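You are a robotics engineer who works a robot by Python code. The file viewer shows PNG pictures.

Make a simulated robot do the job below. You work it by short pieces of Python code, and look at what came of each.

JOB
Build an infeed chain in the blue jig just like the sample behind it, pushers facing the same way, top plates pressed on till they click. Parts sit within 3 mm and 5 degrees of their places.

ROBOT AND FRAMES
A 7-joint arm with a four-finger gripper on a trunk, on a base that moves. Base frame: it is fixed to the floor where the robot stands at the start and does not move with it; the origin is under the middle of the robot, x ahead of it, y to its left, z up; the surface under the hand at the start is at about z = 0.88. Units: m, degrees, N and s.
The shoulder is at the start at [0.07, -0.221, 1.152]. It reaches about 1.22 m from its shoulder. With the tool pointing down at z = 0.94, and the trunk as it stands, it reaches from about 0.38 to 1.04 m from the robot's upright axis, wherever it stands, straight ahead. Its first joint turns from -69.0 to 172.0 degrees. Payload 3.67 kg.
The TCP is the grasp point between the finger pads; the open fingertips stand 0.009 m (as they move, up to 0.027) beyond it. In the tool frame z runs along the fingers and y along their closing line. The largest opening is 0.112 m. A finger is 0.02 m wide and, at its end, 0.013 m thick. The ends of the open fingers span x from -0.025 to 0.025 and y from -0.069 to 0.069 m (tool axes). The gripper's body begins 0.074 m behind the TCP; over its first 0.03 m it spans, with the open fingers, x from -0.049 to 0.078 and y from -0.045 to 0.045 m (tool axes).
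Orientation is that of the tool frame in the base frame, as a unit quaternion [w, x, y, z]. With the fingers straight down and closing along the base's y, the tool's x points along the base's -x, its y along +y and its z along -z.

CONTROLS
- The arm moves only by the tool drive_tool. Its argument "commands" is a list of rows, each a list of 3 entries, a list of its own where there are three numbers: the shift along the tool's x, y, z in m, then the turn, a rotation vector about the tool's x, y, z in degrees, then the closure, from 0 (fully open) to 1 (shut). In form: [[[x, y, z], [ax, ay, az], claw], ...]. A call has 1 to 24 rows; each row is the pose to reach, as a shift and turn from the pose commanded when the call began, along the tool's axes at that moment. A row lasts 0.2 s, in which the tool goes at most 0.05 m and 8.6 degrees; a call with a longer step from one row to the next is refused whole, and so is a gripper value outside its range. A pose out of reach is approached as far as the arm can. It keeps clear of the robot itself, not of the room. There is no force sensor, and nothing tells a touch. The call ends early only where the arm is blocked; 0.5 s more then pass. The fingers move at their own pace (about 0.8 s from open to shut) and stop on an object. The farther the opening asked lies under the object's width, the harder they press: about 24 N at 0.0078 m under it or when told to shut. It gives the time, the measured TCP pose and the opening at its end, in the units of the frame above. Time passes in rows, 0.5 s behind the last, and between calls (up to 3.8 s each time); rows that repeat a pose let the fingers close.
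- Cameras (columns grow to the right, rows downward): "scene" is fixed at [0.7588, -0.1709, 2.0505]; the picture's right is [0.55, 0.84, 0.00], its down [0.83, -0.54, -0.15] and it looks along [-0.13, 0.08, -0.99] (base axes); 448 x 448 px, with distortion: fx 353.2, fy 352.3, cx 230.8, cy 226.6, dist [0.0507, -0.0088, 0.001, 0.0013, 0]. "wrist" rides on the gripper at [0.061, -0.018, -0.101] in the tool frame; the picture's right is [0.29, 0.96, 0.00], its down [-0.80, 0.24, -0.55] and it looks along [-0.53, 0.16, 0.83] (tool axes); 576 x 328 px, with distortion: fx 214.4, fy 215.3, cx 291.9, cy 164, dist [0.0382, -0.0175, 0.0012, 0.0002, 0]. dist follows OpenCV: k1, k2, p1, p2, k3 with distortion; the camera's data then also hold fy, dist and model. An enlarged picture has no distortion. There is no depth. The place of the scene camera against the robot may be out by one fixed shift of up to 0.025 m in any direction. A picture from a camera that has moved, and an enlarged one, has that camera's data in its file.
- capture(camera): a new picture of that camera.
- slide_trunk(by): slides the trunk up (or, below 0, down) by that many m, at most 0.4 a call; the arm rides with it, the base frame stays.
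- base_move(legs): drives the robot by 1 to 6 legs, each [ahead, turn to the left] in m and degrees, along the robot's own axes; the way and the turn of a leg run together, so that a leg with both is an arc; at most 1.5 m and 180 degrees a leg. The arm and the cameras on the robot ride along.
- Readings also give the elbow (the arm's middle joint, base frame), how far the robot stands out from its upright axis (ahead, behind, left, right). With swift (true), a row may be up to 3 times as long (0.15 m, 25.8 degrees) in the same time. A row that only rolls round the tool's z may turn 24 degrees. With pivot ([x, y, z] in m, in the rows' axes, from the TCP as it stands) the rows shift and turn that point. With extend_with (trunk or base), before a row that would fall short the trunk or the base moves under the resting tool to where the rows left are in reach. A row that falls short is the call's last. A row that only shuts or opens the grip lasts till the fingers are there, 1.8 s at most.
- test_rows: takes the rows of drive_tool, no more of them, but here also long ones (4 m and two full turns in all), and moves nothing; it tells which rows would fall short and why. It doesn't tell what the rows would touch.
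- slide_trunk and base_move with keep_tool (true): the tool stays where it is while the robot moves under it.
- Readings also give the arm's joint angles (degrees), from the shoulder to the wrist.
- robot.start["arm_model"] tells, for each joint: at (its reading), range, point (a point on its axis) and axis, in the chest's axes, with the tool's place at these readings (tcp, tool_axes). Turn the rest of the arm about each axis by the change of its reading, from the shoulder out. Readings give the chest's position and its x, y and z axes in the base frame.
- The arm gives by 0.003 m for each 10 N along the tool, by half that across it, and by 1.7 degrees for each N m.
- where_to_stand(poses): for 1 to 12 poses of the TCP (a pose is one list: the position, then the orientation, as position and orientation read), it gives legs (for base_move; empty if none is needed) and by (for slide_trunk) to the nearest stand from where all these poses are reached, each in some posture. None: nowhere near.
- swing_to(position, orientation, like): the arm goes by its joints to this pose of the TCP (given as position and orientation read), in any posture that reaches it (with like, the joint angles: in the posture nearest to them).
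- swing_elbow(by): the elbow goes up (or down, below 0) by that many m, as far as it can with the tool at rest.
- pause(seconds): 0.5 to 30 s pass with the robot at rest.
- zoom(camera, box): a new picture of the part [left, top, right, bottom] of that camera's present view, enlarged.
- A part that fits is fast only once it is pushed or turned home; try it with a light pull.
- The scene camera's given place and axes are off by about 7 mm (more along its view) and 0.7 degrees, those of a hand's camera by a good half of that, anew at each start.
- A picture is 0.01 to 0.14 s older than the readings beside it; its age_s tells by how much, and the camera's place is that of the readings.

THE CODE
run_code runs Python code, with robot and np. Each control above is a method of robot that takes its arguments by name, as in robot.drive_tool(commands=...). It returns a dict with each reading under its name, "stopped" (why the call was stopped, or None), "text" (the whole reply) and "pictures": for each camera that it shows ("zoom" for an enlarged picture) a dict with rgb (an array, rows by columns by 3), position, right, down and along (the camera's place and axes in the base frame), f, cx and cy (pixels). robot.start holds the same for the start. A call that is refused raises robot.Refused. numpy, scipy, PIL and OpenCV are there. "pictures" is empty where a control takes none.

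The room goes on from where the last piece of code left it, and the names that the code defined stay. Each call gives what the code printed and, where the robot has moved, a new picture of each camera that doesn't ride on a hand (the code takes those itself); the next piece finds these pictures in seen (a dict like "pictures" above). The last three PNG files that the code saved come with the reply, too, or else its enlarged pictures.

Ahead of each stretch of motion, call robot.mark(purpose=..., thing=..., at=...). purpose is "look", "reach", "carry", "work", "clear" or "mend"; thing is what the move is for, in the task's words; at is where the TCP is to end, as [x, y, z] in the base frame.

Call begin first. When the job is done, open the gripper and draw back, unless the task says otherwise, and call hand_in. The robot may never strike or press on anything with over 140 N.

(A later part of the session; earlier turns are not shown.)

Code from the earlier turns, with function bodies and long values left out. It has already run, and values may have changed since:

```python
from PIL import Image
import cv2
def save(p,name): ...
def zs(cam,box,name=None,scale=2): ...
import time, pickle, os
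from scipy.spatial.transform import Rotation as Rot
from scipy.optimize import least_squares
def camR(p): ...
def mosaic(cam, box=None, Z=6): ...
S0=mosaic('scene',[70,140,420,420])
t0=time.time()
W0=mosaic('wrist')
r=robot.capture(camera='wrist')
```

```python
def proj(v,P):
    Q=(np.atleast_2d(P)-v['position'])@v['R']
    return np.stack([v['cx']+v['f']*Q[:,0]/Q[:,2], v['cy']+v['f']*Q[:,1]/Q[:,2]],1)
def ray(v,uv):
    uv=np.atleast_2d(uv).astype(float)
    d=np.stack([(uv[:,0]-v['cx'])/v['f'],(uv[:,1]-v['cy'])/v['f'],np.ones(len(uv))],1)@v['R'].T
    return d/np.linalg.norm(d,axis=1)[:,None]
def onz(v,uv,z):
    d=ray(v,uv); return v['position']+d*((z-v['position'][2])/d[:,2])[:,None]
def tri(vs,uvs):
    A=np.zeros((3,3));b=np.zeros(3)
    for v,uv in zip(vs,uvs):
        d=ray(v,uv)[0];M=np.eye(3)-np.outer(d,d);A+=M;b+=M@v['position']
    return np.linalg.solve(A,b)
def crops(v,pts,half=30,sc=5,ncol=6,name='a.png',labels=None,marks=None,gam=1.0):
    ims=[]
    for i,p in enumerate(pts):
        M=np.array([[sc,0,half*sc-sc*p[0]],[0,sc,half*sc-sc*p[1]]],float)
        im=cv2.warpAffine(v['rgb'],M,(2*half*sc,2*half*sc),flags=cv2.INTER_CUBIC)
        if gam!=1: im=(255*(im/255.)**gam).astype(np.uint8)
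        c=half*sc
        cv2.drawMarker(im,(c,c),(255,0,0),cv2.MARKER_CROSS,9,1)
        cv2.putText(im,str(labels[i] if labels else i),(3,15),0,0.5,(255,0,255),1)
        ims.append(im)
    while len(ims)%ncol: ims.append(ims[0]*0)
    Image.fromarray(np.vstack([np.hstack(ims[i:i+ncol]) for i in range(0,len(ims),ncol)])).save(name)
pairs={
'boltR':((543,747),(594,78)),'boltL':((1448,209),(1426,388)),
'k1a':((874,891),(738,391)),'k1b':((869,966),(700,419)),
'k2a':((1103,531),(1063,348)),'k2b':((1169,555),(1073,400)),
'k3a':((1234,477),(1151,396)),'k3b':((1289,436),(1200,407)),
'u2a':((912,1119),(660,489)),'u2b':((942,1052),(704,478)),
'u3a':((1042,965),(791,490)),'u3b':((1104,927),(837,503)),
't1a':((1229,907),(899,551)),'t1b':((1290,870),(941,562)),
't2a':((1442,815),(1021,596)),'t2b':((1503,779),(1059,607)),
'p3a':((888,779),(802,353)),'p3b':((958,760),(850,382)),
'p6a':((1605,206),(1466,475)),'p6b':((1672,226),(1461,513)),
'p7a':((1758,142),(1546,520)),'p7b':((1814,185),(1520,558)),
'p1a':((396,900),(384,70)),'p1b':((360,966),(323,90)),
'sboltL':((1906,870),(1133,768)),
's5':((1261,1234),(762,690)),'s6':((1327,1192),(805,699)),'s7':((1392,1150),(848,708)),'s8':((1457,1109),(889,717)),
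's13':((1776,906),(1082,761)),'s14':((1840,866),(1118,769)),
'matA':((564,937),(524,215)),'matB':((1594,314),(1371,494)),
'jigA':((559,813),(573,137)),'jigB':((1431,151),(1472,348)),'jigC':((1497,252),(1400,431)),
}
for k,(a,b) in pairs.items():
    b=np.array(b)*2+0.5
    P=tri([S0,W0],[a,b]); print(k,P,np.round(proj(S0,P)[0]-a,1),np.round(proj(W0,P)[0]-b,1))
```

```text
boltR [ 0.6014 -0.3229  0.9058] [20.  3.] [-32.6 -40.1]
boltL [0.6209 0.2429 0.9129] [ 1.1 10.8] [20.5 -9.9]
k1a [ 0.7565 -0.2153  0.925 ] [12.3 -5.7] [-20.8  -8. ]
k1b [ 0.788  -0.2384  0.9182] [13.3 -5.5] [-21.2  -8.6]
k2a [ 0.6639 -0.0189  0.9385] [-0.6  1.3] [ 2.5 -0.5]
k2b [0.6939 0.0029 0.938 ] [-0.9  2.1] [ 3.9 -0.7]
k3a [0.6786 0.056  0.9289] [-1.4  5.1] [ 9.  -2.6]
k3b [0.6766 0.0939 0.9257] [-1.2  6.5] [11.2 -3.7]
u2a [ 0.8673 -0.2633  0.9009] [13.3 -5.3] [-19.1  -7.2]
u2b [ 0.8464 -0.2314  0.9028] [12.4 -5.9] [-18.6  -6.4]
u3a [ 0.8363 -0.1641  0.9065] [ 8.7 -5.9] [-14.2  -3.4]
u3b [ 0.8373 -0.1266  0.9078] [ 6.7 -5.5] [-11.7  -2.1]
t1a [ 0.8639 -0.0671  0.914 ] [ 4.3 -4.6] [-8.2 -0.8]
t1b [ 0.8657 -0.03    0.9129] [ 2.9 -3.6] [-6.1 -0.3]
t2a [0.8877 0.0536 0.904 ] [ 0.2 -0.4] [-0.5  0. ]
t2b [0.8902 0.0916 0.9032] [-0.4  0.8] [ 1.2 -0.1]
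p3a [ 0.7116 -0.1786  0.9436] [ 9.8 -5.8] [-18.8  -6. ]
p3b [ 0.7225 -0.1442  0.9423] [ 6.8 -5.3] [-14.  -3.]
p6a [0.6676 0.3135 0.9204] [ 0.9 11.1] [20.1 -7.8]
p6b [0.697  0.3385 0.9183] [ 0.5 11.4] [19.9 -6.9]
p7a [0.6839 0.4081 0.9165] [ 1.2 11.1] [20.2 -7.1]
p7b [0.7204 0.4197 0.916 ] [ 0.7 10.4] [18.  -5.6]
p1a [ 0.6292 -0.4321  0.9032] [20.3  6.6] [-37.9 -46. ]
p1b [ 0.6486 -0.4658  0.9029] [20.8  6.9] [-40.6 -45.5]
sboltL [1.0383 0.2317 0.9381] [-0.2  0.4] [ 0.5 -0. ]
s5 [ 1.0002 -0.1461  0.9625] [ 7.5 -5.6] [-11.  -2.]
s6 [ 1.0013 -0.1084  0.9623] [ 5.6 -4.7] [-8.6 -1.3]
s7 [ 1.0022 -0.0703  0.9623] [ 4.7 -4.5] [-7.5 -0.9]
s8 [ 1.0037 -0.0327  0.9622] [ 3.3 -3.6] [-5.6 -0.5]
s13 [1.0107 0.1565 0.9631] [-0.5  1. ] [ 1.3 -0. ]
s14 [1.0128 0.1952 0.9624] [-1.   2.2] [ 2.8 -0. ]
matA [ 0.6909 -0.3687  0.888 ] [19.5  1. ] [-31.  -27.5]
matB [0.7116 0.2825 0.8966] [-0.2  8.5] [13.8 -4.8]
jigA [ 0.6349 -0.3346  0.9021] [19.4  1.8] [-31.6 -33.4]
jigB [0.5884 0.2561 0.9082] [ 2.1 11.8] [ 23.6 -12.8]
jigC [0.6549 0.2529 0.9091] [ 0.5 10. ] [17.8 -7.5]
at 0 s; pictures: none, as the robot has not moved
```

```python
def prep(v,sig=0.8):
    if 'g' not in v:
        v['g']=cv2.GaussianBlur(np.sqrt(v['rgb'].astype(np.float32)/255)*255,(0,0),sig)
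    return v['g']
def samp(g,uv):
    sh=uv.shape[:-1]; m=uv.reshape(-1,1,2).astype(np.float32)
    out=np.concatenate([cv2.remap(g,m[i:i+30000],None,cv2.INTER_CUBIC,borderMode=cv2.BORDER_REPLICATE) for i in range(0,len(m),30000)])
    return out.reshape(sh+(-1,))
def edge_search(v,uv,n,rng,colw=None,sign=0,step=0.25):
    g=prep(v); s=np.arange(-rng-1,rng+1.01,step)
    pr=samp(g,uv[:,None,:]+s[None,:,None]*n[:,None,:])
    k=int(round(0.75/step)); d=(pr[:,2*k:]-pr[:,:-2*k])/1.5; ss=s[k:-k]
    if colw is None:
        m=np.linalg.norm(d,axis=2) if sign==0 else np.maximum(0,sign*d.sum(2)/1.7)
    else:
        m=d@np.array(colw,float); m=np.abs(m) if sign==0 else np.maximum(0,sign*m)
    mw=m*np.exp(-0.5*(ss/(rng*1.0))**2)
    i=np.clip(mw.argmax(1),2,len(ss)-3); a=np.arange(len(uv))
    for _ in range(4):
        i=np.clip(i+np.where(m[a,i+1]>m[a,i],1,np.where(m[a,i-1]>m[a,i],-1,0)),2,len(ss)-3)
    y0,y1,y2=m[a,i-2],m[a,i],m[a,i+2]
    off=np.clip((y0-y2)/np.minimum(y0-2*y1+y2,-1e-6)*1.0,-2,2)*step
    ok=(np.abs(ss[i])<rng-0.3)&(uv[:,0]>2)&(uv[:,1]>2)&(uv[:,0]<g.shape[1]-3)&(uv[:,1]<g.shape[0]-3)
    return ss[i]+off,y1*ok
def edgefit(v,model,x0,rngs=(6,4,2.5,2),colw=None,sign=0,prior=None,thr=2.0,mask=None):
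    # model(x)->(P,Q): 3d points and points displaced along the outward normal / tangent info
    x=np.array(x0,float)
    for rng in rngs:
        P,T=model(x); uv=proj(v,P); t=proj(v,P+T*1e-4)-uv; t/=np.linalg.norm(t,axis=1)[:,None]
        n=np.stack([-t[:,1],t[:,0]],1)   # outward for ccw (seen from above) outlines
        s,m=edge_search(v,uv,n,rng,colw,sign)
        w=np.clip(m/ max(np.percentile(m,60),1e-3),0,1)*(m>thr)
        if mask is not None: w=w*mask(uv,P)
        tgt=uv+s[:,None]*n
        def res(y):
            r=((proj(v,model(y)[0])-tgt)*n).sum(1)*w
            return r if prior is None else np.r_[r,prior(y)]
        x=least_squares(res,x,loss='cauchy',f_scale=max(0.4,rng/5),x_scale='jac').x
    r=((proj(v,model(x)[0])-tgt)*n).sum(1)
    good=(w>0.3)&(np.abs(r)<1)
    return x,dict(rms=np.sqrt(np.mean(r[good]**2)) if good.any() else 9,frac=good.mean(),tgt=tgt,good=good,n=n,uv=proj(v,model(x)[0]))
def circ(c,r,n=48,a0=0,a1=2*np.pi):
    a=np.linspace(a0,a1,n,endpoint=False)+(a1-a0)/n/2
    return np.array(c)+r*np.stack([np.cos(a),np.sin(a),0*a],1),np.stack([-np.sin(a),np.cos(a),0*a],1)
def fit_circle(v,uv0,z,r0,**k):
    c=onz(v,uv0,z)[0]
    x,info=edgefit(v,lambda x:circ([x[0],x[1],z],x[2]),[c[0],c[1],r0],prior=lambda x:[(x[2]-r0)/0.0005],**k)
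    return proj(v,[x[0],x[1],z])[0],x,info
OBS={'S0':{},'W0':{}}
holes={k:v for k,v in pairs.items() if k[0] in 'kut'}
pa=[];pb=[]
for k,(a,b) in holes.items():
    z=0.905 if k[0]=='k' else 0.885
    kw=dict(sign=1) if k[0]=='k' else dict(colw=[1,0,0],sign=1)
    ua,xa,ia=fit_circle(S0,a,z,0.0035,**kw); ub,xb,ib=fit_circle(W0,np.array(b)*2+.5,z,0.0035,**kw)
    print(k,xa,xb,round(ia['rms'],2),round(ia['frac'],2),round(ib['rms'],2),round(ib['frac'],2))
    OBS['S0'][k]=ua;OBS['W0'][k]=ub;pa.append(ua);pb.append(ub)
crops(S0,pa,20,6,7,'a.png',list(holes),gam=0.7);crops(W0,pb,30,4,7,'b.png',list(holes),gam=0.7)
```

```text
k1a [ 0.7557 -0.2235  0.0033] [ 0.768  -0.2117  0.0031] 0.16 1.0 0.12 1.0
k1b [ 0.7869 -0.2466  0.0033] [ 0.7984 -0.2341  0.0031] 0.17 1.0 0.17 1.0
k2a [ 0.6606 -0.0135  0.0033] [ 0.6737 -0.0074  0.0033] 0.13 1.0 0.32 1.0
k2b [0.6918 0.009  0.0034] [0.7058 0.0157 0.0033] 0.14 0.94 0.28 1.0
k3a [0.675  0.0632 0.0033] [0.6874 0.0672 0.003 ] 0.11 1.0 0.15 1.0
k3b [0.6725 0.1017 0.0034] [0.685  0.1046 0.0031] 0.09 1.0 0.17 1.0
u2a [ 0.8674 -0.272   0.0034] [ 0.8798 -0.2595  0.0031] 0.14 1.0 0.15 1.0
u2b [ 0.8467 -0.2392  0.0034] [ 0.8595 -0.2272  0.0032] 0.11 1.0 0.15 1.0
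u3a [ 0.8377 -0.1693  0.0034] [ 0.8509 -0.1586  0.0031] 0.13 1.0 0.16 1.0
u3b [ 0.839  -0.1305  0.0034] [ 0.8523 -0.1204  0.0032] 0.1 1.0 0.16 1.0
t1a [ 0.8675 -0.0676  0.0034] [ 0.8856 -0.0573  0.0032] 0.11 1.0 0.17 1.0
t1b [ 0.8688 -0.0285  0.0034] [ 0.8871 -0.0183  0.0032] 0.08 1.0 0.14 1.0
t2a [0.89   0.0573 0.0034] [0.9031 0.0649 0.0031] 0.08 1.0 0.18 1.0
t2b [0.8921 0.0961 0.0034] [0.9052 0.1033 0.0031] 0.1 1.0 0.16 1.0
at 0 s; pictures: a.png, b.png
```

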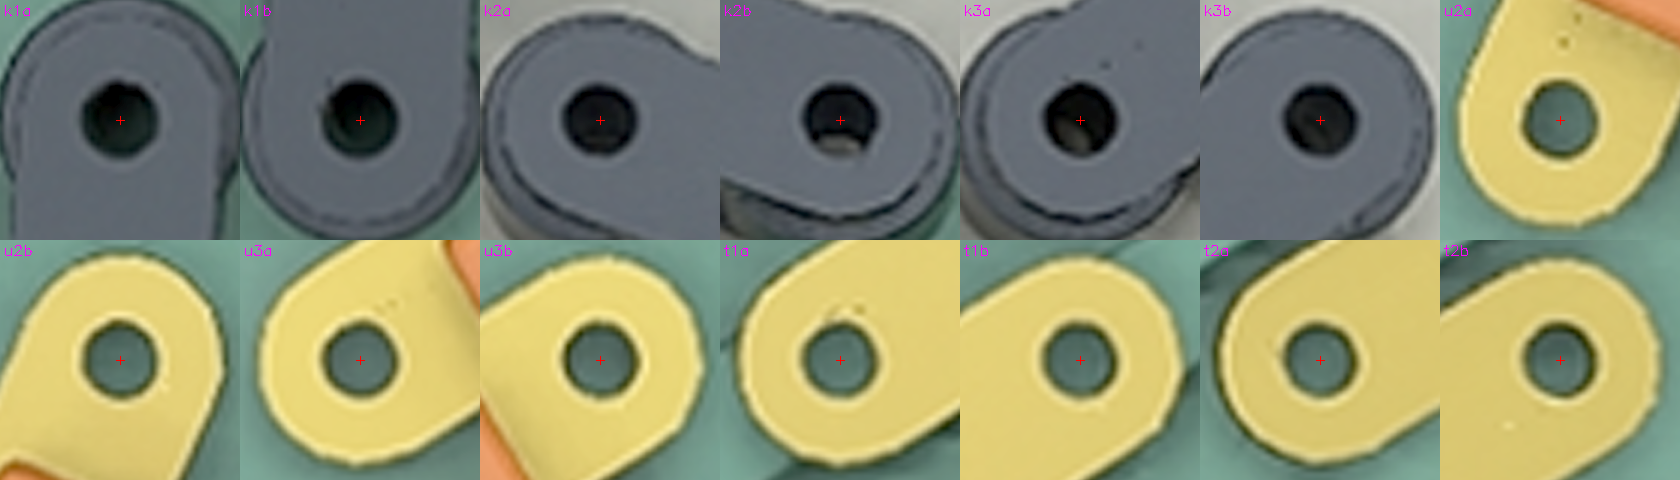

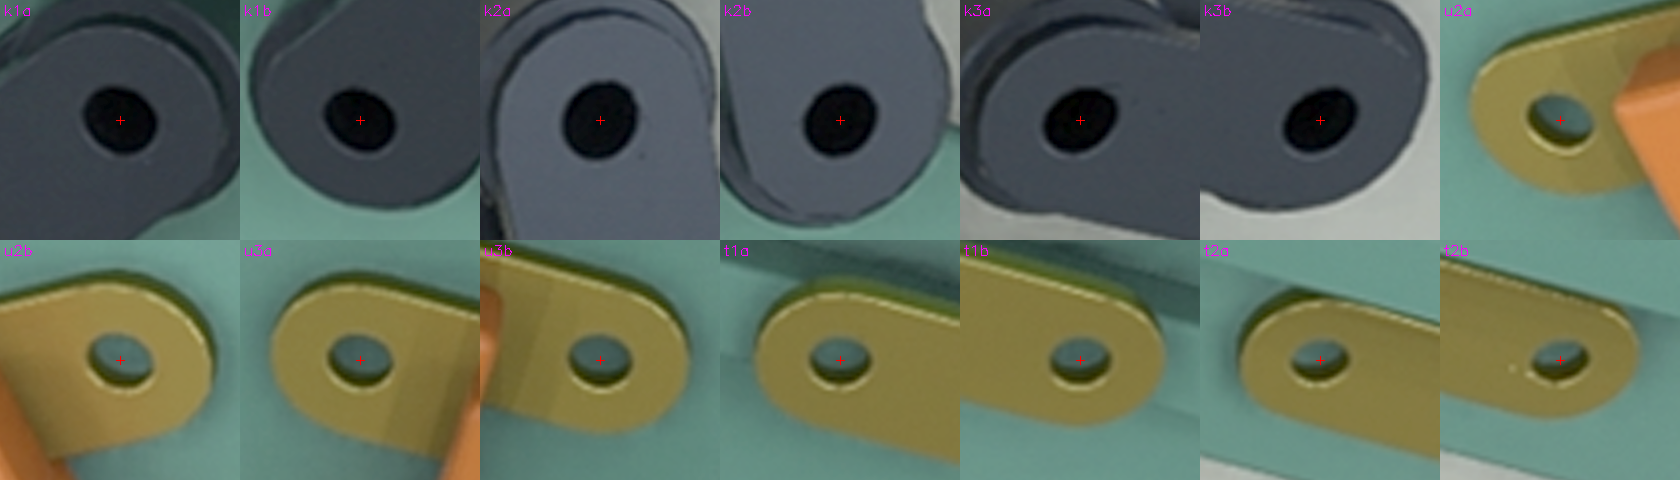

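```python
sqS=[(577,725),(701,653),(824,581),(945,509),(1064,437),(1183,367),(1300,297),(1416,228)]
sqW=[(633,92),(766,141),(889,188),(1005,231),(1113,271),(1214,309),(1310,345),(1400,379)]
crops(S0,[sqS[0],sqS[3],sqS[7],(640,690),(1005,472),(1358,262)],50,5,3,'a.png')
crops(W0,[np.array(p)*2 for p in [sqW[0],sqW[3],sqW[7],(700,118),(1060,252),(1356,362)]],85,3,3,'b.png')
tips=[k for k in pairs if k[0] in 'ps' and k!='sboltL']
crops(S0,[pairs[k][0] for k in tips],20,6,7,'c1.png',tips);crops(W0,[np.array(pairs[k][1])*2+.5 for k in tips],20,6,7,'c2.png',tips)
Image.fromarray(np.vstack([np.array(Image.open('c1.png')),np.array(Image.open('c2.png'))])).save('c.png');os.remove('c1.png');os.remove('c2.png')
```

```text
at 0 s; pictures: a.png, b.png, c.png
```

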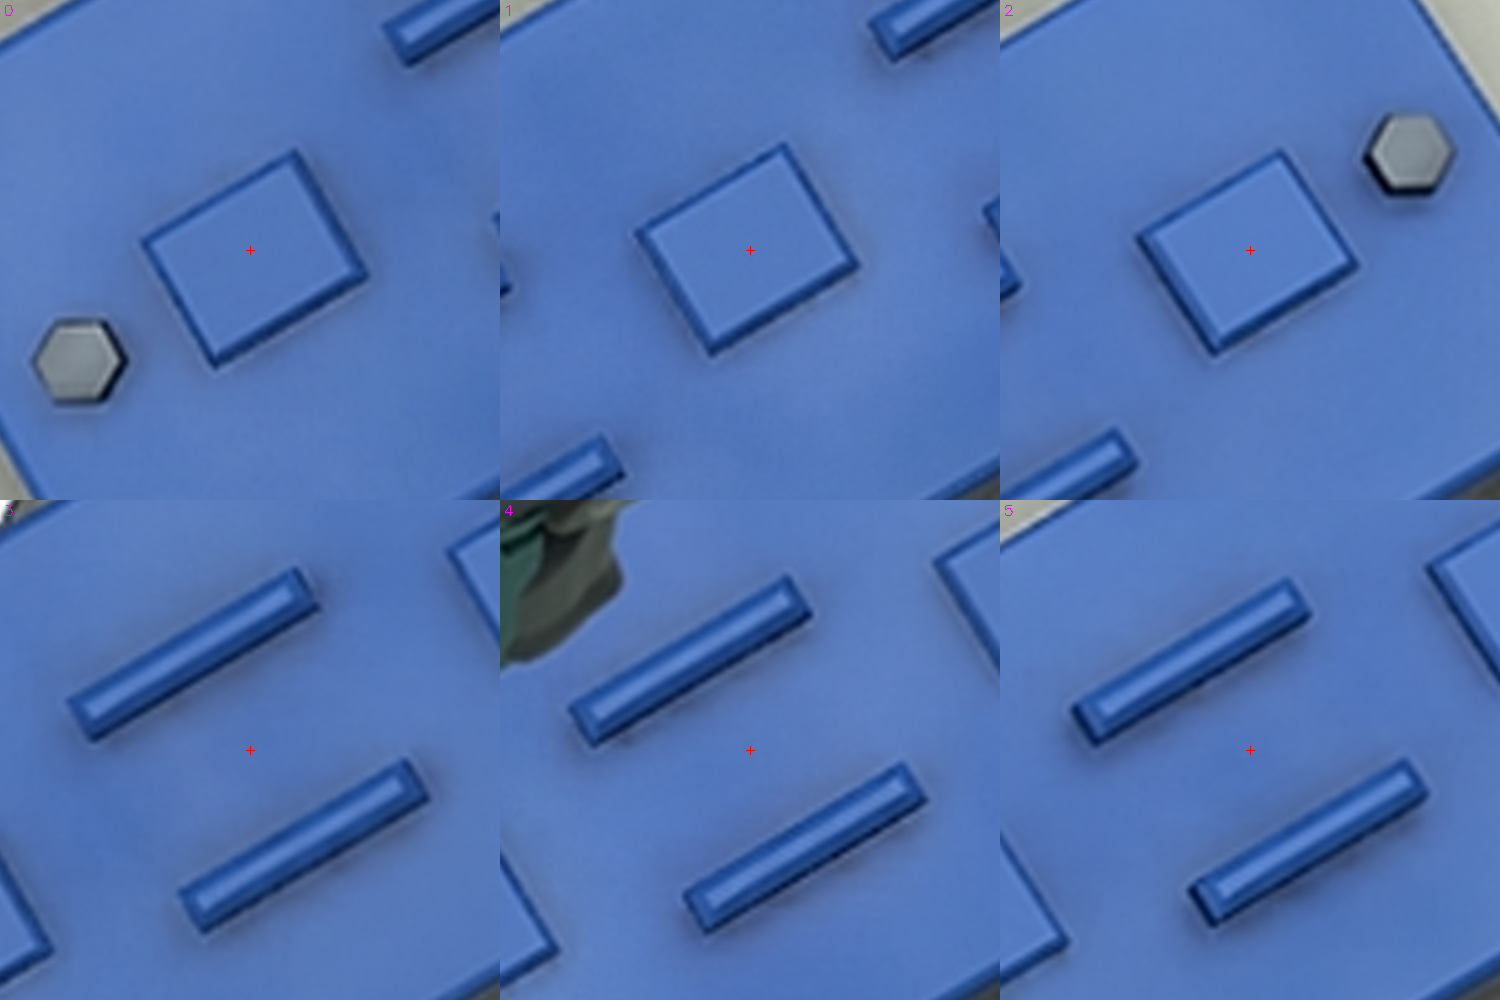

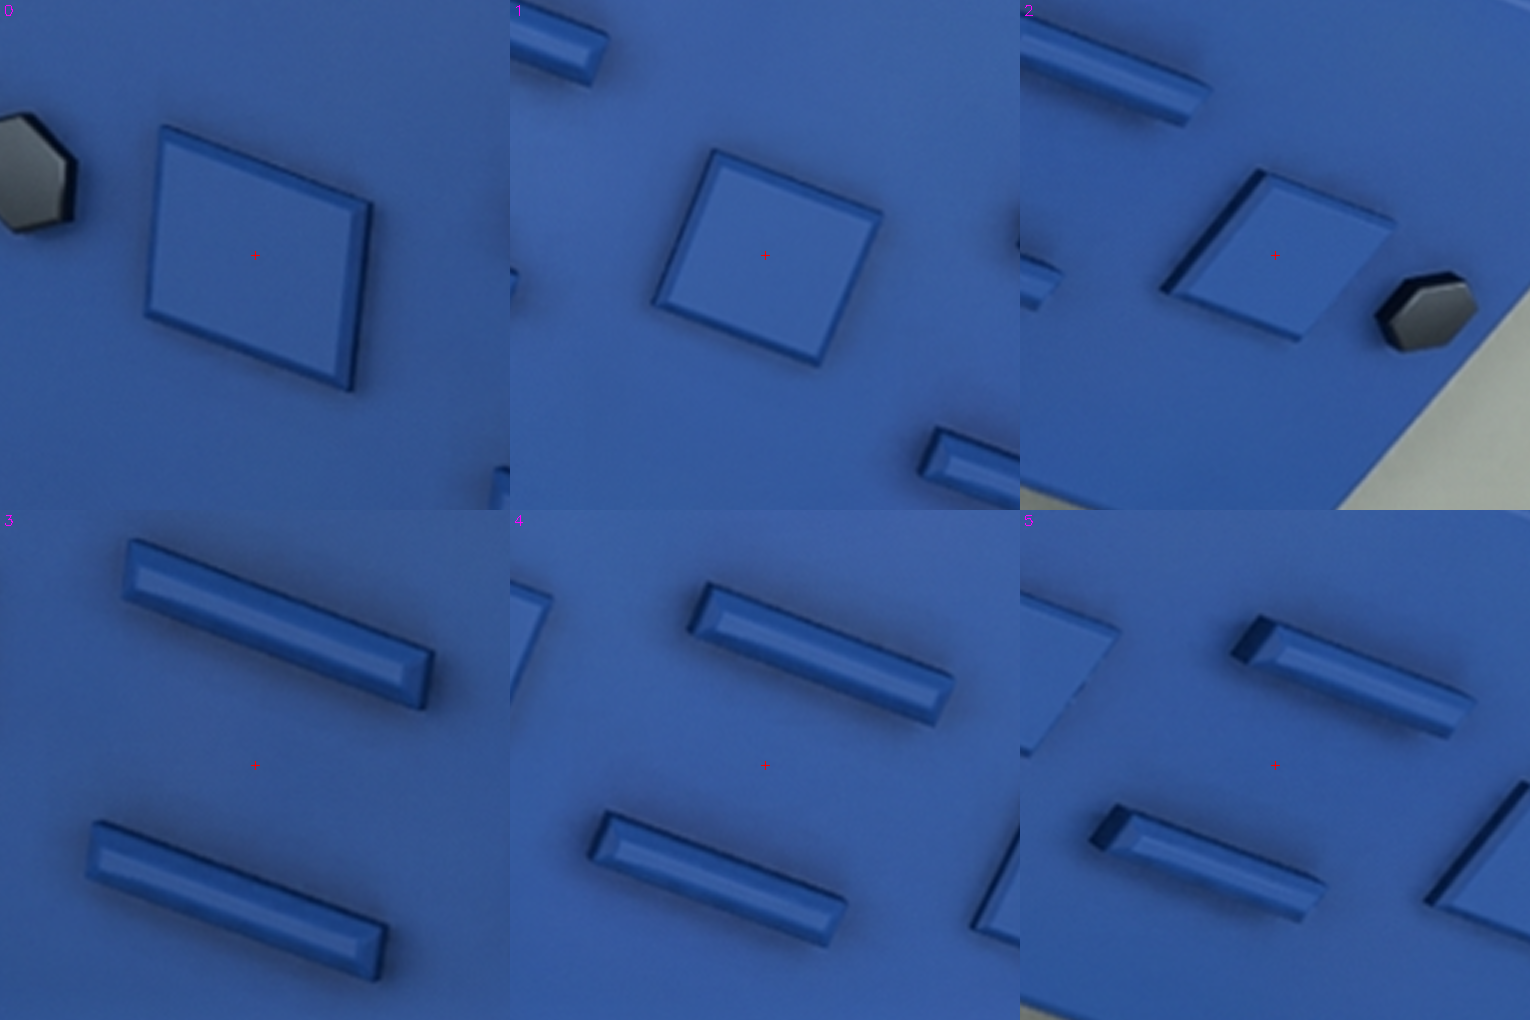

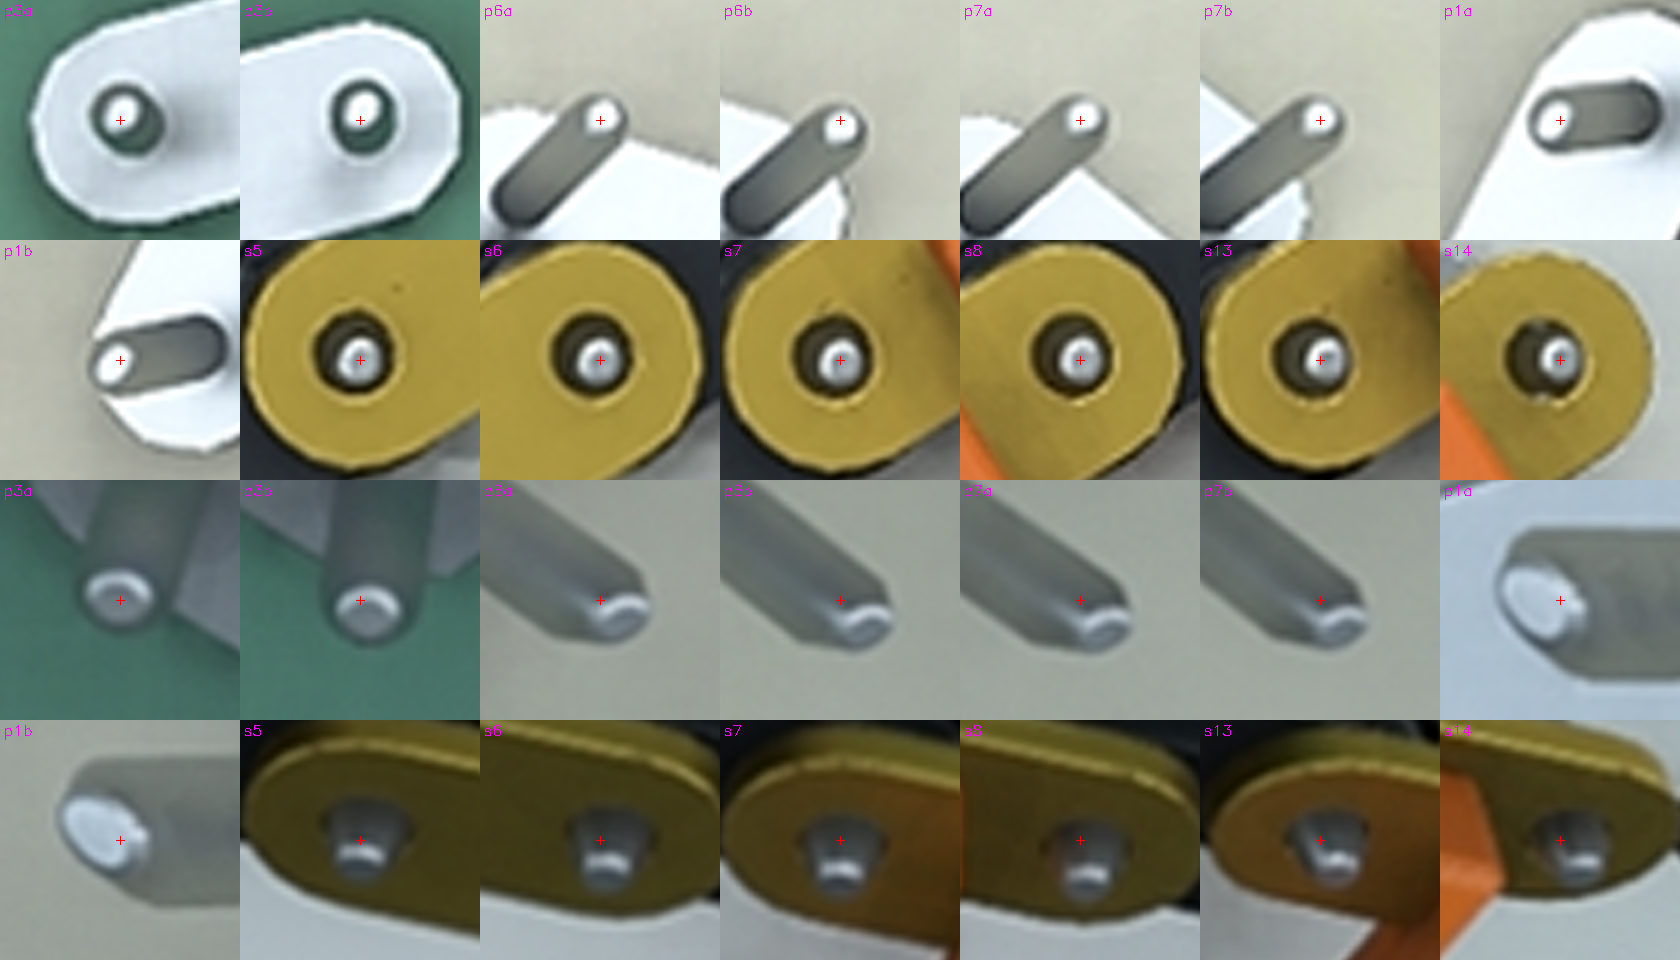

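```python
def Rz(a): return Rot.from_euler('z',a,degrees=True).as_matrix()
def rect(hx,hy,n=12,m=0.85):
    t=np.linspace(-m,m,n);o=np.ones(n);z=0*o
    P=np.concatenate([np.stack([hx*o,hy*t,z],1),np.stack([-hx*t,hy*o,z],1),np.stack([-hx*o,-hy*t,z],1),np.stack([hx*t,-hy*o,z],1)])
    T=np.concatenate([np.stack([z,o,z],1),np.stack([-o,z,z],1),np.stack([z,-o,z],1),np.stack([o,z,z],1)])
    return P,T
def fit_square(v,uv0,z,yaw=-2,rngs=(4,2.5,2),fix=None):
    c=onz(v,uv0,z)[0]
    def model(x):
        P,T=rect(x[3],x[4]);R=Rz(x[2]);return P@R.T+[x[0],x[1],z],T@R.T
    pr=None if fix is None else (lambda x:[(x[3]-fix[0])/1e-4,(x[4]-fix[1])/1e-4,(x[2]-yaw)/0.3])
    x,info=edgefit(v,model,[c[0],c[1],yaw]+list(fix or (0.0068,0.0085)),rngs=rngs,sign=-1,thr=0.8,prior=pr)
    return proj(v,[x[0],x[1],z])[0],x,info
for i in range(8):
    ua,xa,ia=fit_square(S0,sqS[i],0.892); ub,xb,ib=fit_square(W0,np.array(sqW[i])*2+.5,0.892,yaw=-3)
    print(i,xa,xb,round(ia['rms'],2),round(ia['frac'],2),round(ib['rms'],2),round(ib['frac'],2))
    if i!=2: OBS['S0']['sq%d'%i]=ua
    OBS['W0']['sq%d'%i]=ub
# pin tips by hand from the crops (offsets in crop px /6)
offS={'p3a':(2,-6),'p3b':(2,-9),'p6a':(2,-4),'p6b':(1,3),'p7a':(3,-4),'p7b':(0,-4),'p1a':(-7,0),'p1b':(-6,4),'s5':(0,0),'s6':(0,1),'s7':(1,1),'s8':(1,0),'s13':(5,-1),'s14':(0,0)}
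offW={'p3a':(-1,-3),'p3b':(7,13),'p6a':(21,16),'p6b':(23,26),'p7a':(23,27),'p7b':(19,24),'p1a':(-19,1),'p1b':(-19,-10),'s5':(1,24),'s6':(6,33),'s7':(1,37),'s8':(7,42),'s13':(14,27),'s14':(19,30)}
for k in tips:
    OBS['S0'][k]=np.array(pairs[k][0])+np.array(offS[k])/6; OBS['W0'][k]=np.array(pairs[k][1])*2+.5+np.array(offW[k])/6
def qR(q): return Rot.from_quat([q[1],q[2],q[3],q[0]]).as_matrix()
st=robot.start
print(st['position'],st['orientation'])
Rt=qR(st['orientation']); pt=np.array(st['position'])
MP=Rt.T@(W0['position']-pt); MR=Rt.T@W0['R']; print(MP,'\n',MR)
SP=S0['position'].copy(); SR=S0['R'].copy()
VIEWS={'S0':S0,'W0':W0}
for v in VIEWS.values(): v['p0']=v['position'].copy(); v['R0']=v['R'].copy()
W0['tp']=pt;W0['tR']=Rt
```

```text
0 [ 0.5929 -0.3115 -2.0321  0.007   0.0087] [ 0.6094 -0.2979 -1.9804  0.0058  0.0091] 0.05 1.0 0.08 0.67
1 [ 0.5958 -0.2338 -1.9834  0.007   0.0086] [ 0.6132 -0.2223 -1.9873  0.007   0.0085] 0.03 1.0 0.09 1.0
2 [ 0.5984 -0.1561 -1.9537  0.0071  0.0086] [ 0.6159 -0.1458 -1.9945  0.007   0.0085] 0.03 0.79 0.08 1.0
3 [ 0.6011 -0.0784 -1.9614  0.007   0.0086] [ 0.6185 -0.0697 -2.0577  0.007   0.0091] 0.04 1.0 0.06 1.0
4 [ 0.6038 -0.0008 -1.988   0.007   0.0086] [ 0.6212  0.0069 -1.9103  0.007   0.0092] 0.04 1.0 0.08 1.0
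5 [ 0.6065  0.0768 -1.8647  0.0071  0.0087] [ 0.6238  0.0836 -1.9316  0.0071  0.0093] 0.05 1.0 0.09 0.98
6 [ 0.6091  0.1543 -2.0331  0.0071  0.0089] [ 0.6264  0.1604 -1.7923  0.0071  0.0094] 0.06 1.0 0.14 0.9
7 [ 0.6118  0.2318 -1.9956  0.007   0.0089] [  4.8622 113.1028  -2.1482   0.0075 112.9542] 0.1 1.0 0.12 0.42
[0.6203, -0.1429, 1.2196] [0.0, 0.0, 1.0, 0.0]
[ 0.0612 -0.018  -0.1008] 
 [[ 0.2884 -0.797  -0.5308]
 [ 0.9575  0.2403  0.1595]
 [ 0.0005 -0.5542  0.8324]]
at 0 s; pictures: none, as the robot has not moved
```

```python
for i in range(8):
    ub,xb,ib=fit_square(W0,np.array(sqW[i])*2+.5,0.892,yaw=-2,fix=(0.007,0.0085),rngs=(3,2,1.5))
    print(i,xb,round(ib['rms'],2),round(ib['frac'],2)); OBS['W0']['sq%d'%i]=ub
CAL=dict(s=np.zeros(6),w=np.zeros(6))
def setcam(v,cal=None,n=None):
    cal=cal or CAL
    if v['cam']=='scene':
        v['position']=SP+cal['s'][:3]; v['R']=Rot.from_rotvec(cal['s'][3:]).as_matrix()@SR
    else:
        n=v.get('n',np.zeros(6)) if n is None else n
        tR=Rot.from_rotvec(n[3:]).as_matrix()@v['tR']; tp=v['tp']+n[:3]
        v['position']=tp+tR@(MP+cal['w'][:3]); v['R']=tR@Rot.from_rotvec(cal['w'][3:]).as_matrix()@MR
        v['TP']=tp;v['TR']=tR
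    return v
PTS={}
def bundle(pitch=0.0381,spitch=1e-4,extra=None,sn=(0.0005,0.1),verbose=True):
    names=sorted({k for o in OBS.values() for k in o}); names=[k for k in names if sum(k in o for o in OBS.values())>=2 and not k.startswith('sq')]
    wv=[k for k in OBS if VIEWS[k]['cam']=='wrist']
    for v in OBS: setcam(VIEWS[v])
    P0=[PTS[k] if k in PTS else tri([VIEWS[v] for v in OBS if k in OBS[v]],[OBS[v][k] for v in OBS if k in OBS[v]]) for k in names]
    x0=np.r_[CAL['s'],CAL['w'],CAL.get('jig',[0.618,-0.035,0.892,-2,0.0381]),np.concatenate([VIEWS[k].get('n',np.zeros(6)) for k in wv]),np.ravel(P0)]
    def unpack(x):
        cal=dict(s=x[:6],w=x[6:12],jig=x[12:17]); ns=dict(zip(wv,x[17:17+6*len(wv)].reshape(-1,6)))
        P=dict(zip(names,x[17+6*len(wv):].reshape(-1,3))); j=cal['jig']
        for i in range(8): P['sq%d'%i]=j[:3]+Rz(j[3])@[0,(i-3.5)*2*j[4],0]
        return cal,ns,P
    def res(x,detail=False):
        cal,ns,P=unpack(x); r=[];D={}
        for vn,o in OBS.items():
            v=setcam(dict(VIEWS[vn]),cal,ns.get(vn)); ks=[k for k in o if k in P]
            if not ks: continue
            e=proj(v,np.array([P[k] for k in ks]))-np.array([o[k] for k in ks]); D[vn]=dict(zip(ks,e))
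            sg=np.array([0.7 if (k[0]=='p' or (k[0]=='s' and k[1]!='q')) else 0.35 for k in ks])*(1 if v['cam']=='scene' else 1.6)
            r.append((e/sg[:,None]).ravel())
        if detail: return D
        r+= [cal['s'][:3]/0.016,cal['s'][3:]/np.radians(0.7),cal['w'][:3]/0.003,cal['w'][3:]/np.radians(0.4),[(cal['jig'][4]-pitch)/spitch]]
        for n in ns.values(): r+=[n[:3]/sn[0],n[3:]/np.radians(sn[1])]
        for k in names:
            if k[-1]=='a' and k[:-1]+'b' in P:
                r.append([(np.linalg.norm(P[k]-P[k[:-1]+'b'])-cal['jig'][4])/0.0002])
                if k[:-1] not in('k2','t3','u1'): r.append([(P[k][2]-P[k[:-1]+'b'][2])/0.0002])
        if extra: r.append(extra(cal,ns,P))
        return np.concatenate(r)
    sol=least_squares(res,x0,loss='soft_l1',f_scale=2,x_scale='jac')
    cal,ns,P=unpack(sol.x); CAL.update(cal); PTS.update(P)
    for k,n in ns.items(): VIEWS[k]['n']=n
    for v in VIEWS.values(): setcam(v)
    sd=np.sqrt(np.diag(np.linalg.inv(sol.jac.T@sol.jac)))
    D=res(sol.x,True)
    if verbose:
        print('cost',sol.cost);print('scene',cal['s'][:3]*1e3,np.degrees(cal['s'][3:]),'sd',sd[:3]*1e3)
        print('wrist',cal['w'][:3]*1e3,np.degrees(cal['w'][3:]),'sd',sd[6:9]*1e3,np.degrees(sd[9:12]))
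        print('jig',cal['jig'],'sd',sd[12:17])
        for k,n in ns.items(): print(k,'noise',np.round(n[:3]*1e3,2),np.round(np.degrees(n[3:]),3))
        for vn,d in D.items(): print(vn,'rms',round(np.sqrt(np.mean(np.square(list(d.values())))),2),{k:np.round(e,1).tolist() for k,e in d.items() if np.abs(e).max()>1.2})
    return D
D=bundle(spitch=0.001)
for k in sorted(PTS): print(k,PTS[k])
```

```text
0 [ 0.6106 -0.2986 -1.9865  0.007   0.0085] 0.09 1.0
1 [ 0.6124 -0.2223 -1.9915  0.007   0.0085] 0.08 0.75
2 [ 0.6159 -0.1458 -2.      0.007   0.0085] 0.08 1.0
3 [ 0.6185 -0.0692 -1.9964  0.007   0.0085] 0.09 1.0
4 [ 0.6211  0.0062 -1.9854  0.007   0.0085] 0.11 0.75
5 [ 0.6237  0.0828 -1.9899  0.007   0.0085] 0.13 0.73
6 [ 0.6264  0.1595 -1.9861  0.0071  0.0085] 0.16 0.73
7 [ 0.629   0.2365 -1.9912  0.0071  0.0085] 0.16 0.73
cost 23.3786341348964
scene [  8.1082   5.4195 -10.1792] [ 0.2038 -0.443   0.012 ] sd [ 6.9051  3.7466 12.7944]
wrist [ 0.2766 -0.188  -0.3415] [ 0.1038 -0.0036  0.0164] sd [2.9644 2.9538 2.9867] [0.1159 0.3153 0.3473]
jig [ 0.6202 -0.0308  0.8868 -1.9703  0.0387] sd [0.0041 0.0038 0.0086 0.3547 0.0007]
W0 noise [-0.01 -0.01  0.01] [-0.006 -0.    -0.001]
S0 rms 0.13 {}
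W0 rms 0.53 {'sq1': [-0.2, 3.1], 'sq4': [1.9, 0.2]}
k1a [ 0.7727 -0.214   0.8956]
k1b [ 0.8038 -0.237   0.8956]
k2a [ 0.6773 -0.0035  0.8915]
k2b [0.7088 0.0184 0.8961]
k3a [0.6916 0.0737 0.891 ]
k3b [0.689  0.1123 0.891 ]
p1a [ 0.6381 -0.4285  0.8996]
p1b [ 0.6574 -0.462   0.8996]
p3a [ 0.7267 -0.175   0.9062]
p3b [ 0.7384 -0.1381  0.9062]
p6a [0.678  0.3306 0.9024]
p6b [0.7083 0.3545 0.9024]
p7a [0.6945 0.4242 0.9024]
p7b [0.7315 0.4354 0.9024]
s13 [1.0283 0.1682 0.9512]
s14 [1.0297 0.207  0.9514]
s5 [ 1.0177 -0.1413  0.9504]
s6 [ 1.0191 -0.1026  0.9506]
s7 [ 1.0202 -0.0639  0.9508]
s8 [ 1.0215 -0.0252  0.9511]
sq0 [ 0.6109 -0.3013  0.8868]
sq1 [ 0.6136 -0.224   0.8868]
sq2 [ 0.6163 -0.1468  0.8868]
sq3 [ 0.6189 -0.0695  0.8868]
sq4 [0.6216 0.0078 0.8868]
sq5 [0.6242 0.0851 0.8868]
sq6 [0.6269 0.1623 0.8868]
sq7 [0.6296 0.2396 0.8868]
t1a [ 0.8834 -0.059   0.8879]
t1b [ 0.8847 -0.0204  0.888 ]
t2a [0.9066 0.0662 0.8802]
t2b [0.9087 0.1049 0.8802]
u2a [ 0.8841 -0.2621  0.8793]
u2b [ 0.8635 -0.2294  0.8793]
u3a [ 0.8545 -0.1597  0.8796]
u3b [ 0.8558 -0.1211  0.8797]
at 0 s; pictures: none, as the robot has not moved
```

```python
def grid_crop(v,box,sc,name,step=50,gam=0.7,pts=None):
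    x0,y0,x1,y1=[int(b) for b in box]
    M=np.array([[sc,0,-sc*x0],[0,sc,-sc*y0]],float)
    im=cv2.warpAffine(v['rgb'],M,(int((x1-x0)*sc),int((y1-y0)*sc)),flags=cv2.INTER_CUBIC)
    im=(255*(im/255.)**gam).astype(np.uint8)
    if step:
        for x in range((x0//step+1)*step,x1,step):
            cv2.line(im,(int((x-x0)*sc),0),(int((x-x0)*sc),8),(255,255,0),1);cv2.putText(im,str(x),(int((x-x0)*sc)-16,20),0,0.4,(255,255,0),1)
        for y in range((y0//step+1)*step,y1,step):
            cv2.line(im,(0,int((y-y0)*sc)),(8,int((y-y0)*sc)),(255,255,0),1);cv2.putText(im,str(y),(10,int((y-y0)*sc)+4),0,0.4,(255,255,0),1)
    if pts is not None:
        for p in pts: cv2.circle(im,(int(round((p[0]-x0)*sc*16)),int(round((p[1]-y0)*sc*16))),20,(255,0,0),-1,cv2.LINE_AA,4)
    if name: Image.fromarray(im).save(name)
    return im
def toolpts(v,P): return v['TP']+np.atleast_2d(P)@v['TR'].T
pp=[[x,y,0.009] for x in (-.025,-.005,.005,.025) for y in (-.056,.056)]
uv=proj(W0,toolpts(W0,pp));print(uv)
grid_crop(W0,[820,420,1340,1220],2,'a.png',pts=uv);grid_crop(W0,[2160,820,2860,1620],2,'b.png',pts=uv)
```

```text
[[1190.2143  989.4993]
 [2184.585  1223.4653]
 [1199.2725  819.0605]
 [2268.6027 1092.6514]
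 [1204.4248  722.1134]
 [2315.6268 1019.4358]
 [1216.2909  498.8406]
 [2421.874   854.011 ]]
at 0 s; pictures: a.png, b.png
```

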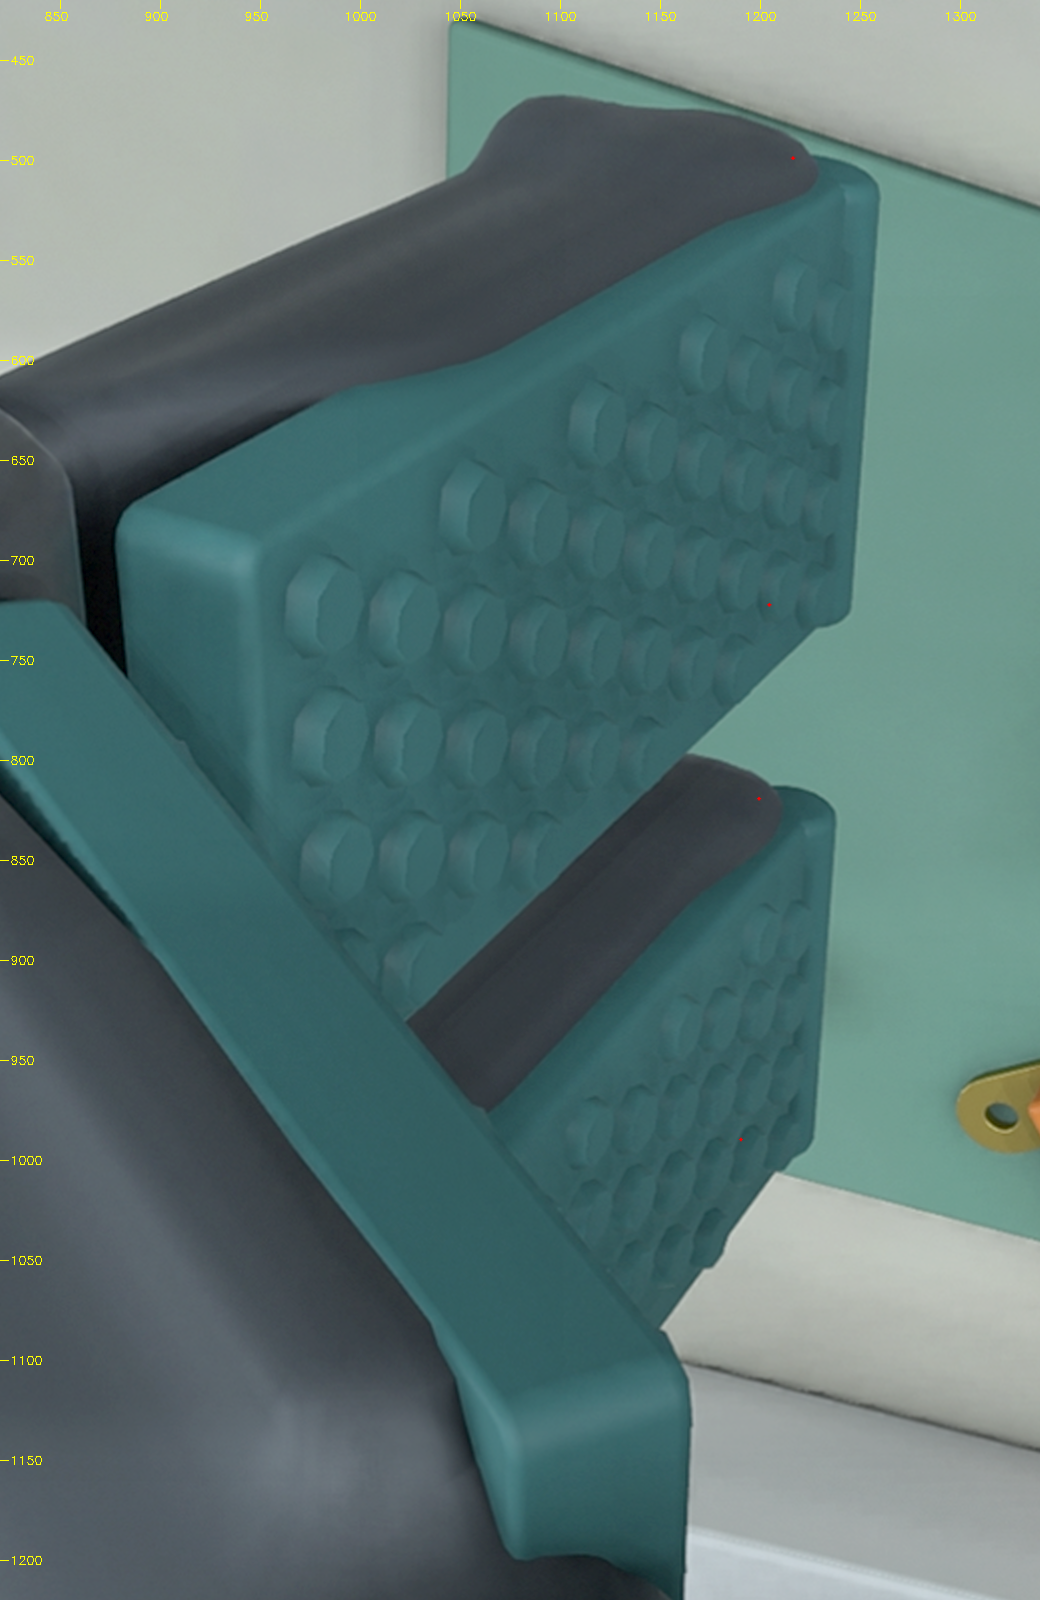

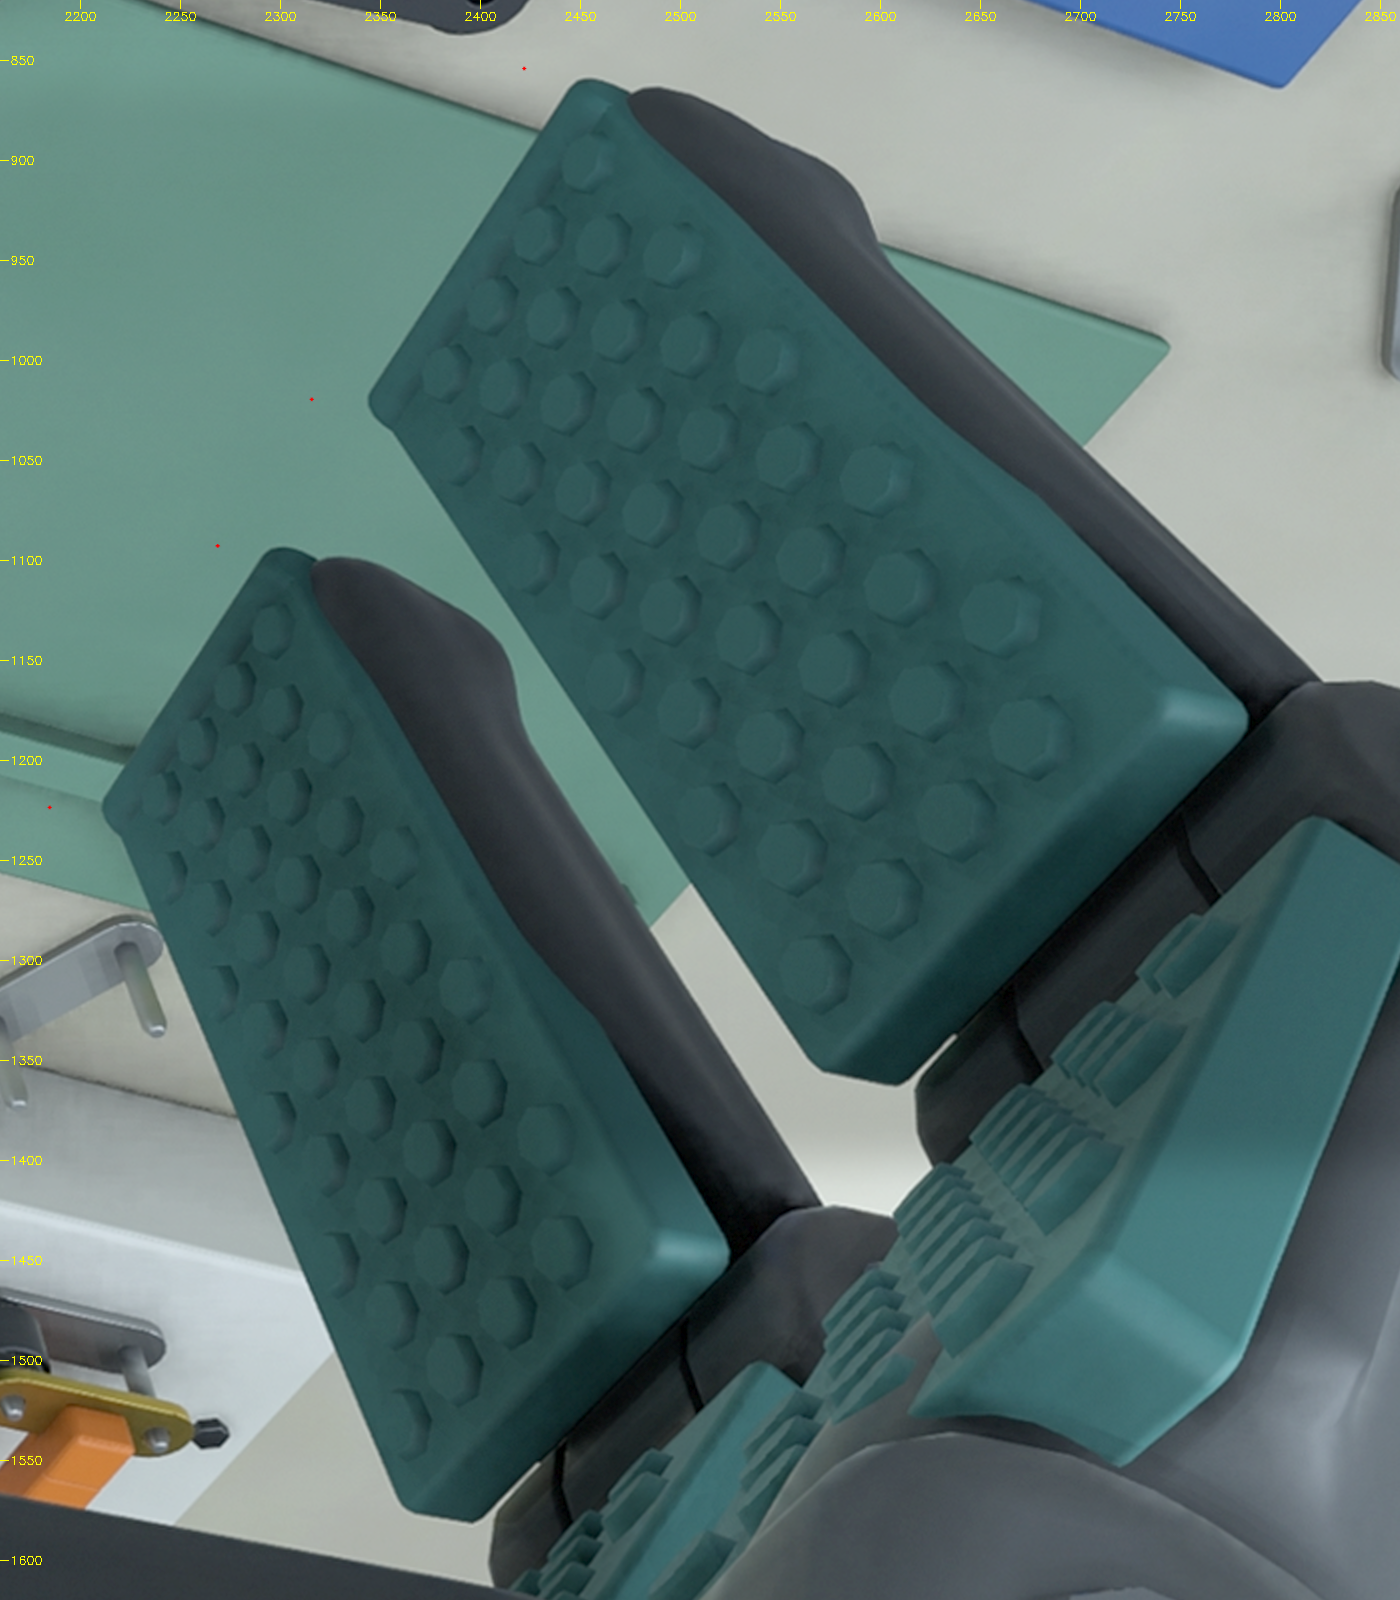

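```python
for i,d in ((1,None),(4,None),(5,None),(6,None),(7,None)):
    uv=proj(W0,PTS['sq%d'%i])[0]
    best=None
    for dx in (-2,0,2):
        for dy in (-3,0,3):
            ub,xb,ib=fit_square(W0,uv+[dx,dy],PTS['sq0'][2],yaw=-2,fix=(0.007*1.015,0.0085*1.015),rngs=(2,1.5,1.5))
            if best is None or ib['frac']>best[2]['frac']: best=(ub,xb,ib)
    print(i,best[0]-OBS['W0']['sq%d'%i],best[2]['frac'],best[2]['rms']); OBS['W0']['sq%d'%i]=best[0]
FP=np.array([[x,y,0.009] for y in (-.056,.056) for x in (.025,.005,-.005,-.025)])
FU=np.array([(1259.5,508),(1245,729),(1238,823),(1226,996),(2449,858),(2342,1021),(2296,1092),(2209,1225)])
def toolcam(cal,ref):
    return dict(position=MP+cal['w'][:3],R=Rot.from_rotvec(cal['w'][3:]).as_matrix()@MR,f=ref['f'],cx=ref['cx'],cy=ref['cy'])
def ex_f(cal,ns,P): return ((proj(toolcam(cal,W0),FP)-FU)/6).ravel()
D=bundle(spitch=0.0001,extra=ex_f); print((ex_f(CAL,0,0)*6).reshape(-1,2))
for k in sorted(PTS): print(k,PTS[k])
```

```text
1 [-0.6385  3.1223] 1.0 0.0907729794440664
4 [3.7479 1.3617] 1.0 0.09633689831266316
5 [4.0575 1.4745] 1.0 0.10215551562451552
6 [4.3826 1.5782] 1.0 0.13239548496749545
7 [4.6876 1.7437] 1.0 0.15861722882878573
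cost 4.185741915043095
scene [ 13.1954   2.2802 -19.2406] [ 0.1434 -0.0572 -0.121 ] sd [5.4493 2.0214 2.1956]
wrist [ 0.3505 -2.9621 -1.0786] [ 0.253  -0.0667  0.1546] sd [0.6328 0.427  0.5314] [0.1093 0.2931 0.1953]
jig [ 0.62   -0.0367  0.895  -2.0857  0.0381] sd [0.0018 0.0007 0.0013 0.2159 0.0001]
W0 noise [-0.01 -0.    0.02] [-0.016 -0.006  0.002]
S0 rms 0.09 {}
W0 rms 0.13 {}
[[-0.1815  0.4074]
 [-0.699  -0.4994]
 [-0.2277  1.1834]
 [ 0.2829 -3.4295]
 [ 0.5903 -0.337 ]
 [ 0.1618  0.7388]
 [-1.4096  2.3946]
 [ 0.5576 -0.7346]]
k1a [ 0.77   -0.2176  0.9028]
k1b [ 0.8006 -0.2404  0.9028]
k2a [ 0.6763 -0.0098  0.898 ]
k2b [0.7075 0.0117 0.9025]
k3a [0.6907 0.0663 0.8971]
k3b [0.6882 0.1044 0.8971]
p1a [ 0.6368 -0.4289  0.907 ]
p1b [ 0.6557 -0.462   0.907 ]
p3a [ 0.7248 -0.1791  0.9128]
p3b [ 0.7364 -0.1427  0.9128]
p6a [0.6779 0.3204 0.9071]
p6b [0.7079 0.3439 0.9071]
p7a [0.6944 0.4129 0.9068]
p7b [0.7309 0.4238 0.9068]
s13 [1.0228 0.1583 0.9569]
s14 [1.0242 0.1965 0.9571]
s5 [ 1.0117 -0.1464  0.9568]
s6 [ 1.0131 -0.1083  0.9569]
s7 [ 1.0143 -0.0702  0.957 ]
s8 [ 1.0157 -0.0322  0.9572]
sq0 [ 0.6103 -0.3033  0.895 ]
sq1 [ 0.6131 -0.2271  0.895 ]
sq2 [ 0.6158 -0.151   0.895 ]
sq3 [ 0.6186 -0.0748  0.895 ]
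sq4 [0.6214 0.0014 0.895 ]
sq5 [0.6242 0.0775 0.895 ]
sq6 [0.6269 0.1537 0.895 ]
sq7 [0.6297 0.2299 0.895 ]
t1a [ 0.8793 -0.0652  0.895 ]
t1b [ 0.8807 -0.0271  0.895 ]
t2a [0.9025 0.0581 0.8872]
t2b [0.9046 0.0962 0.8872]
u2a [ 0.8795 -0.2652  0.8872]
u2b [ 0.8592 -0.233   0.8872]
u3a [ 0.8506 -0.1643  0.8872]
u3b [ 0.852  -0.1263  0.8872]
at 0 s; pictures: none, as the robot has not moved
```

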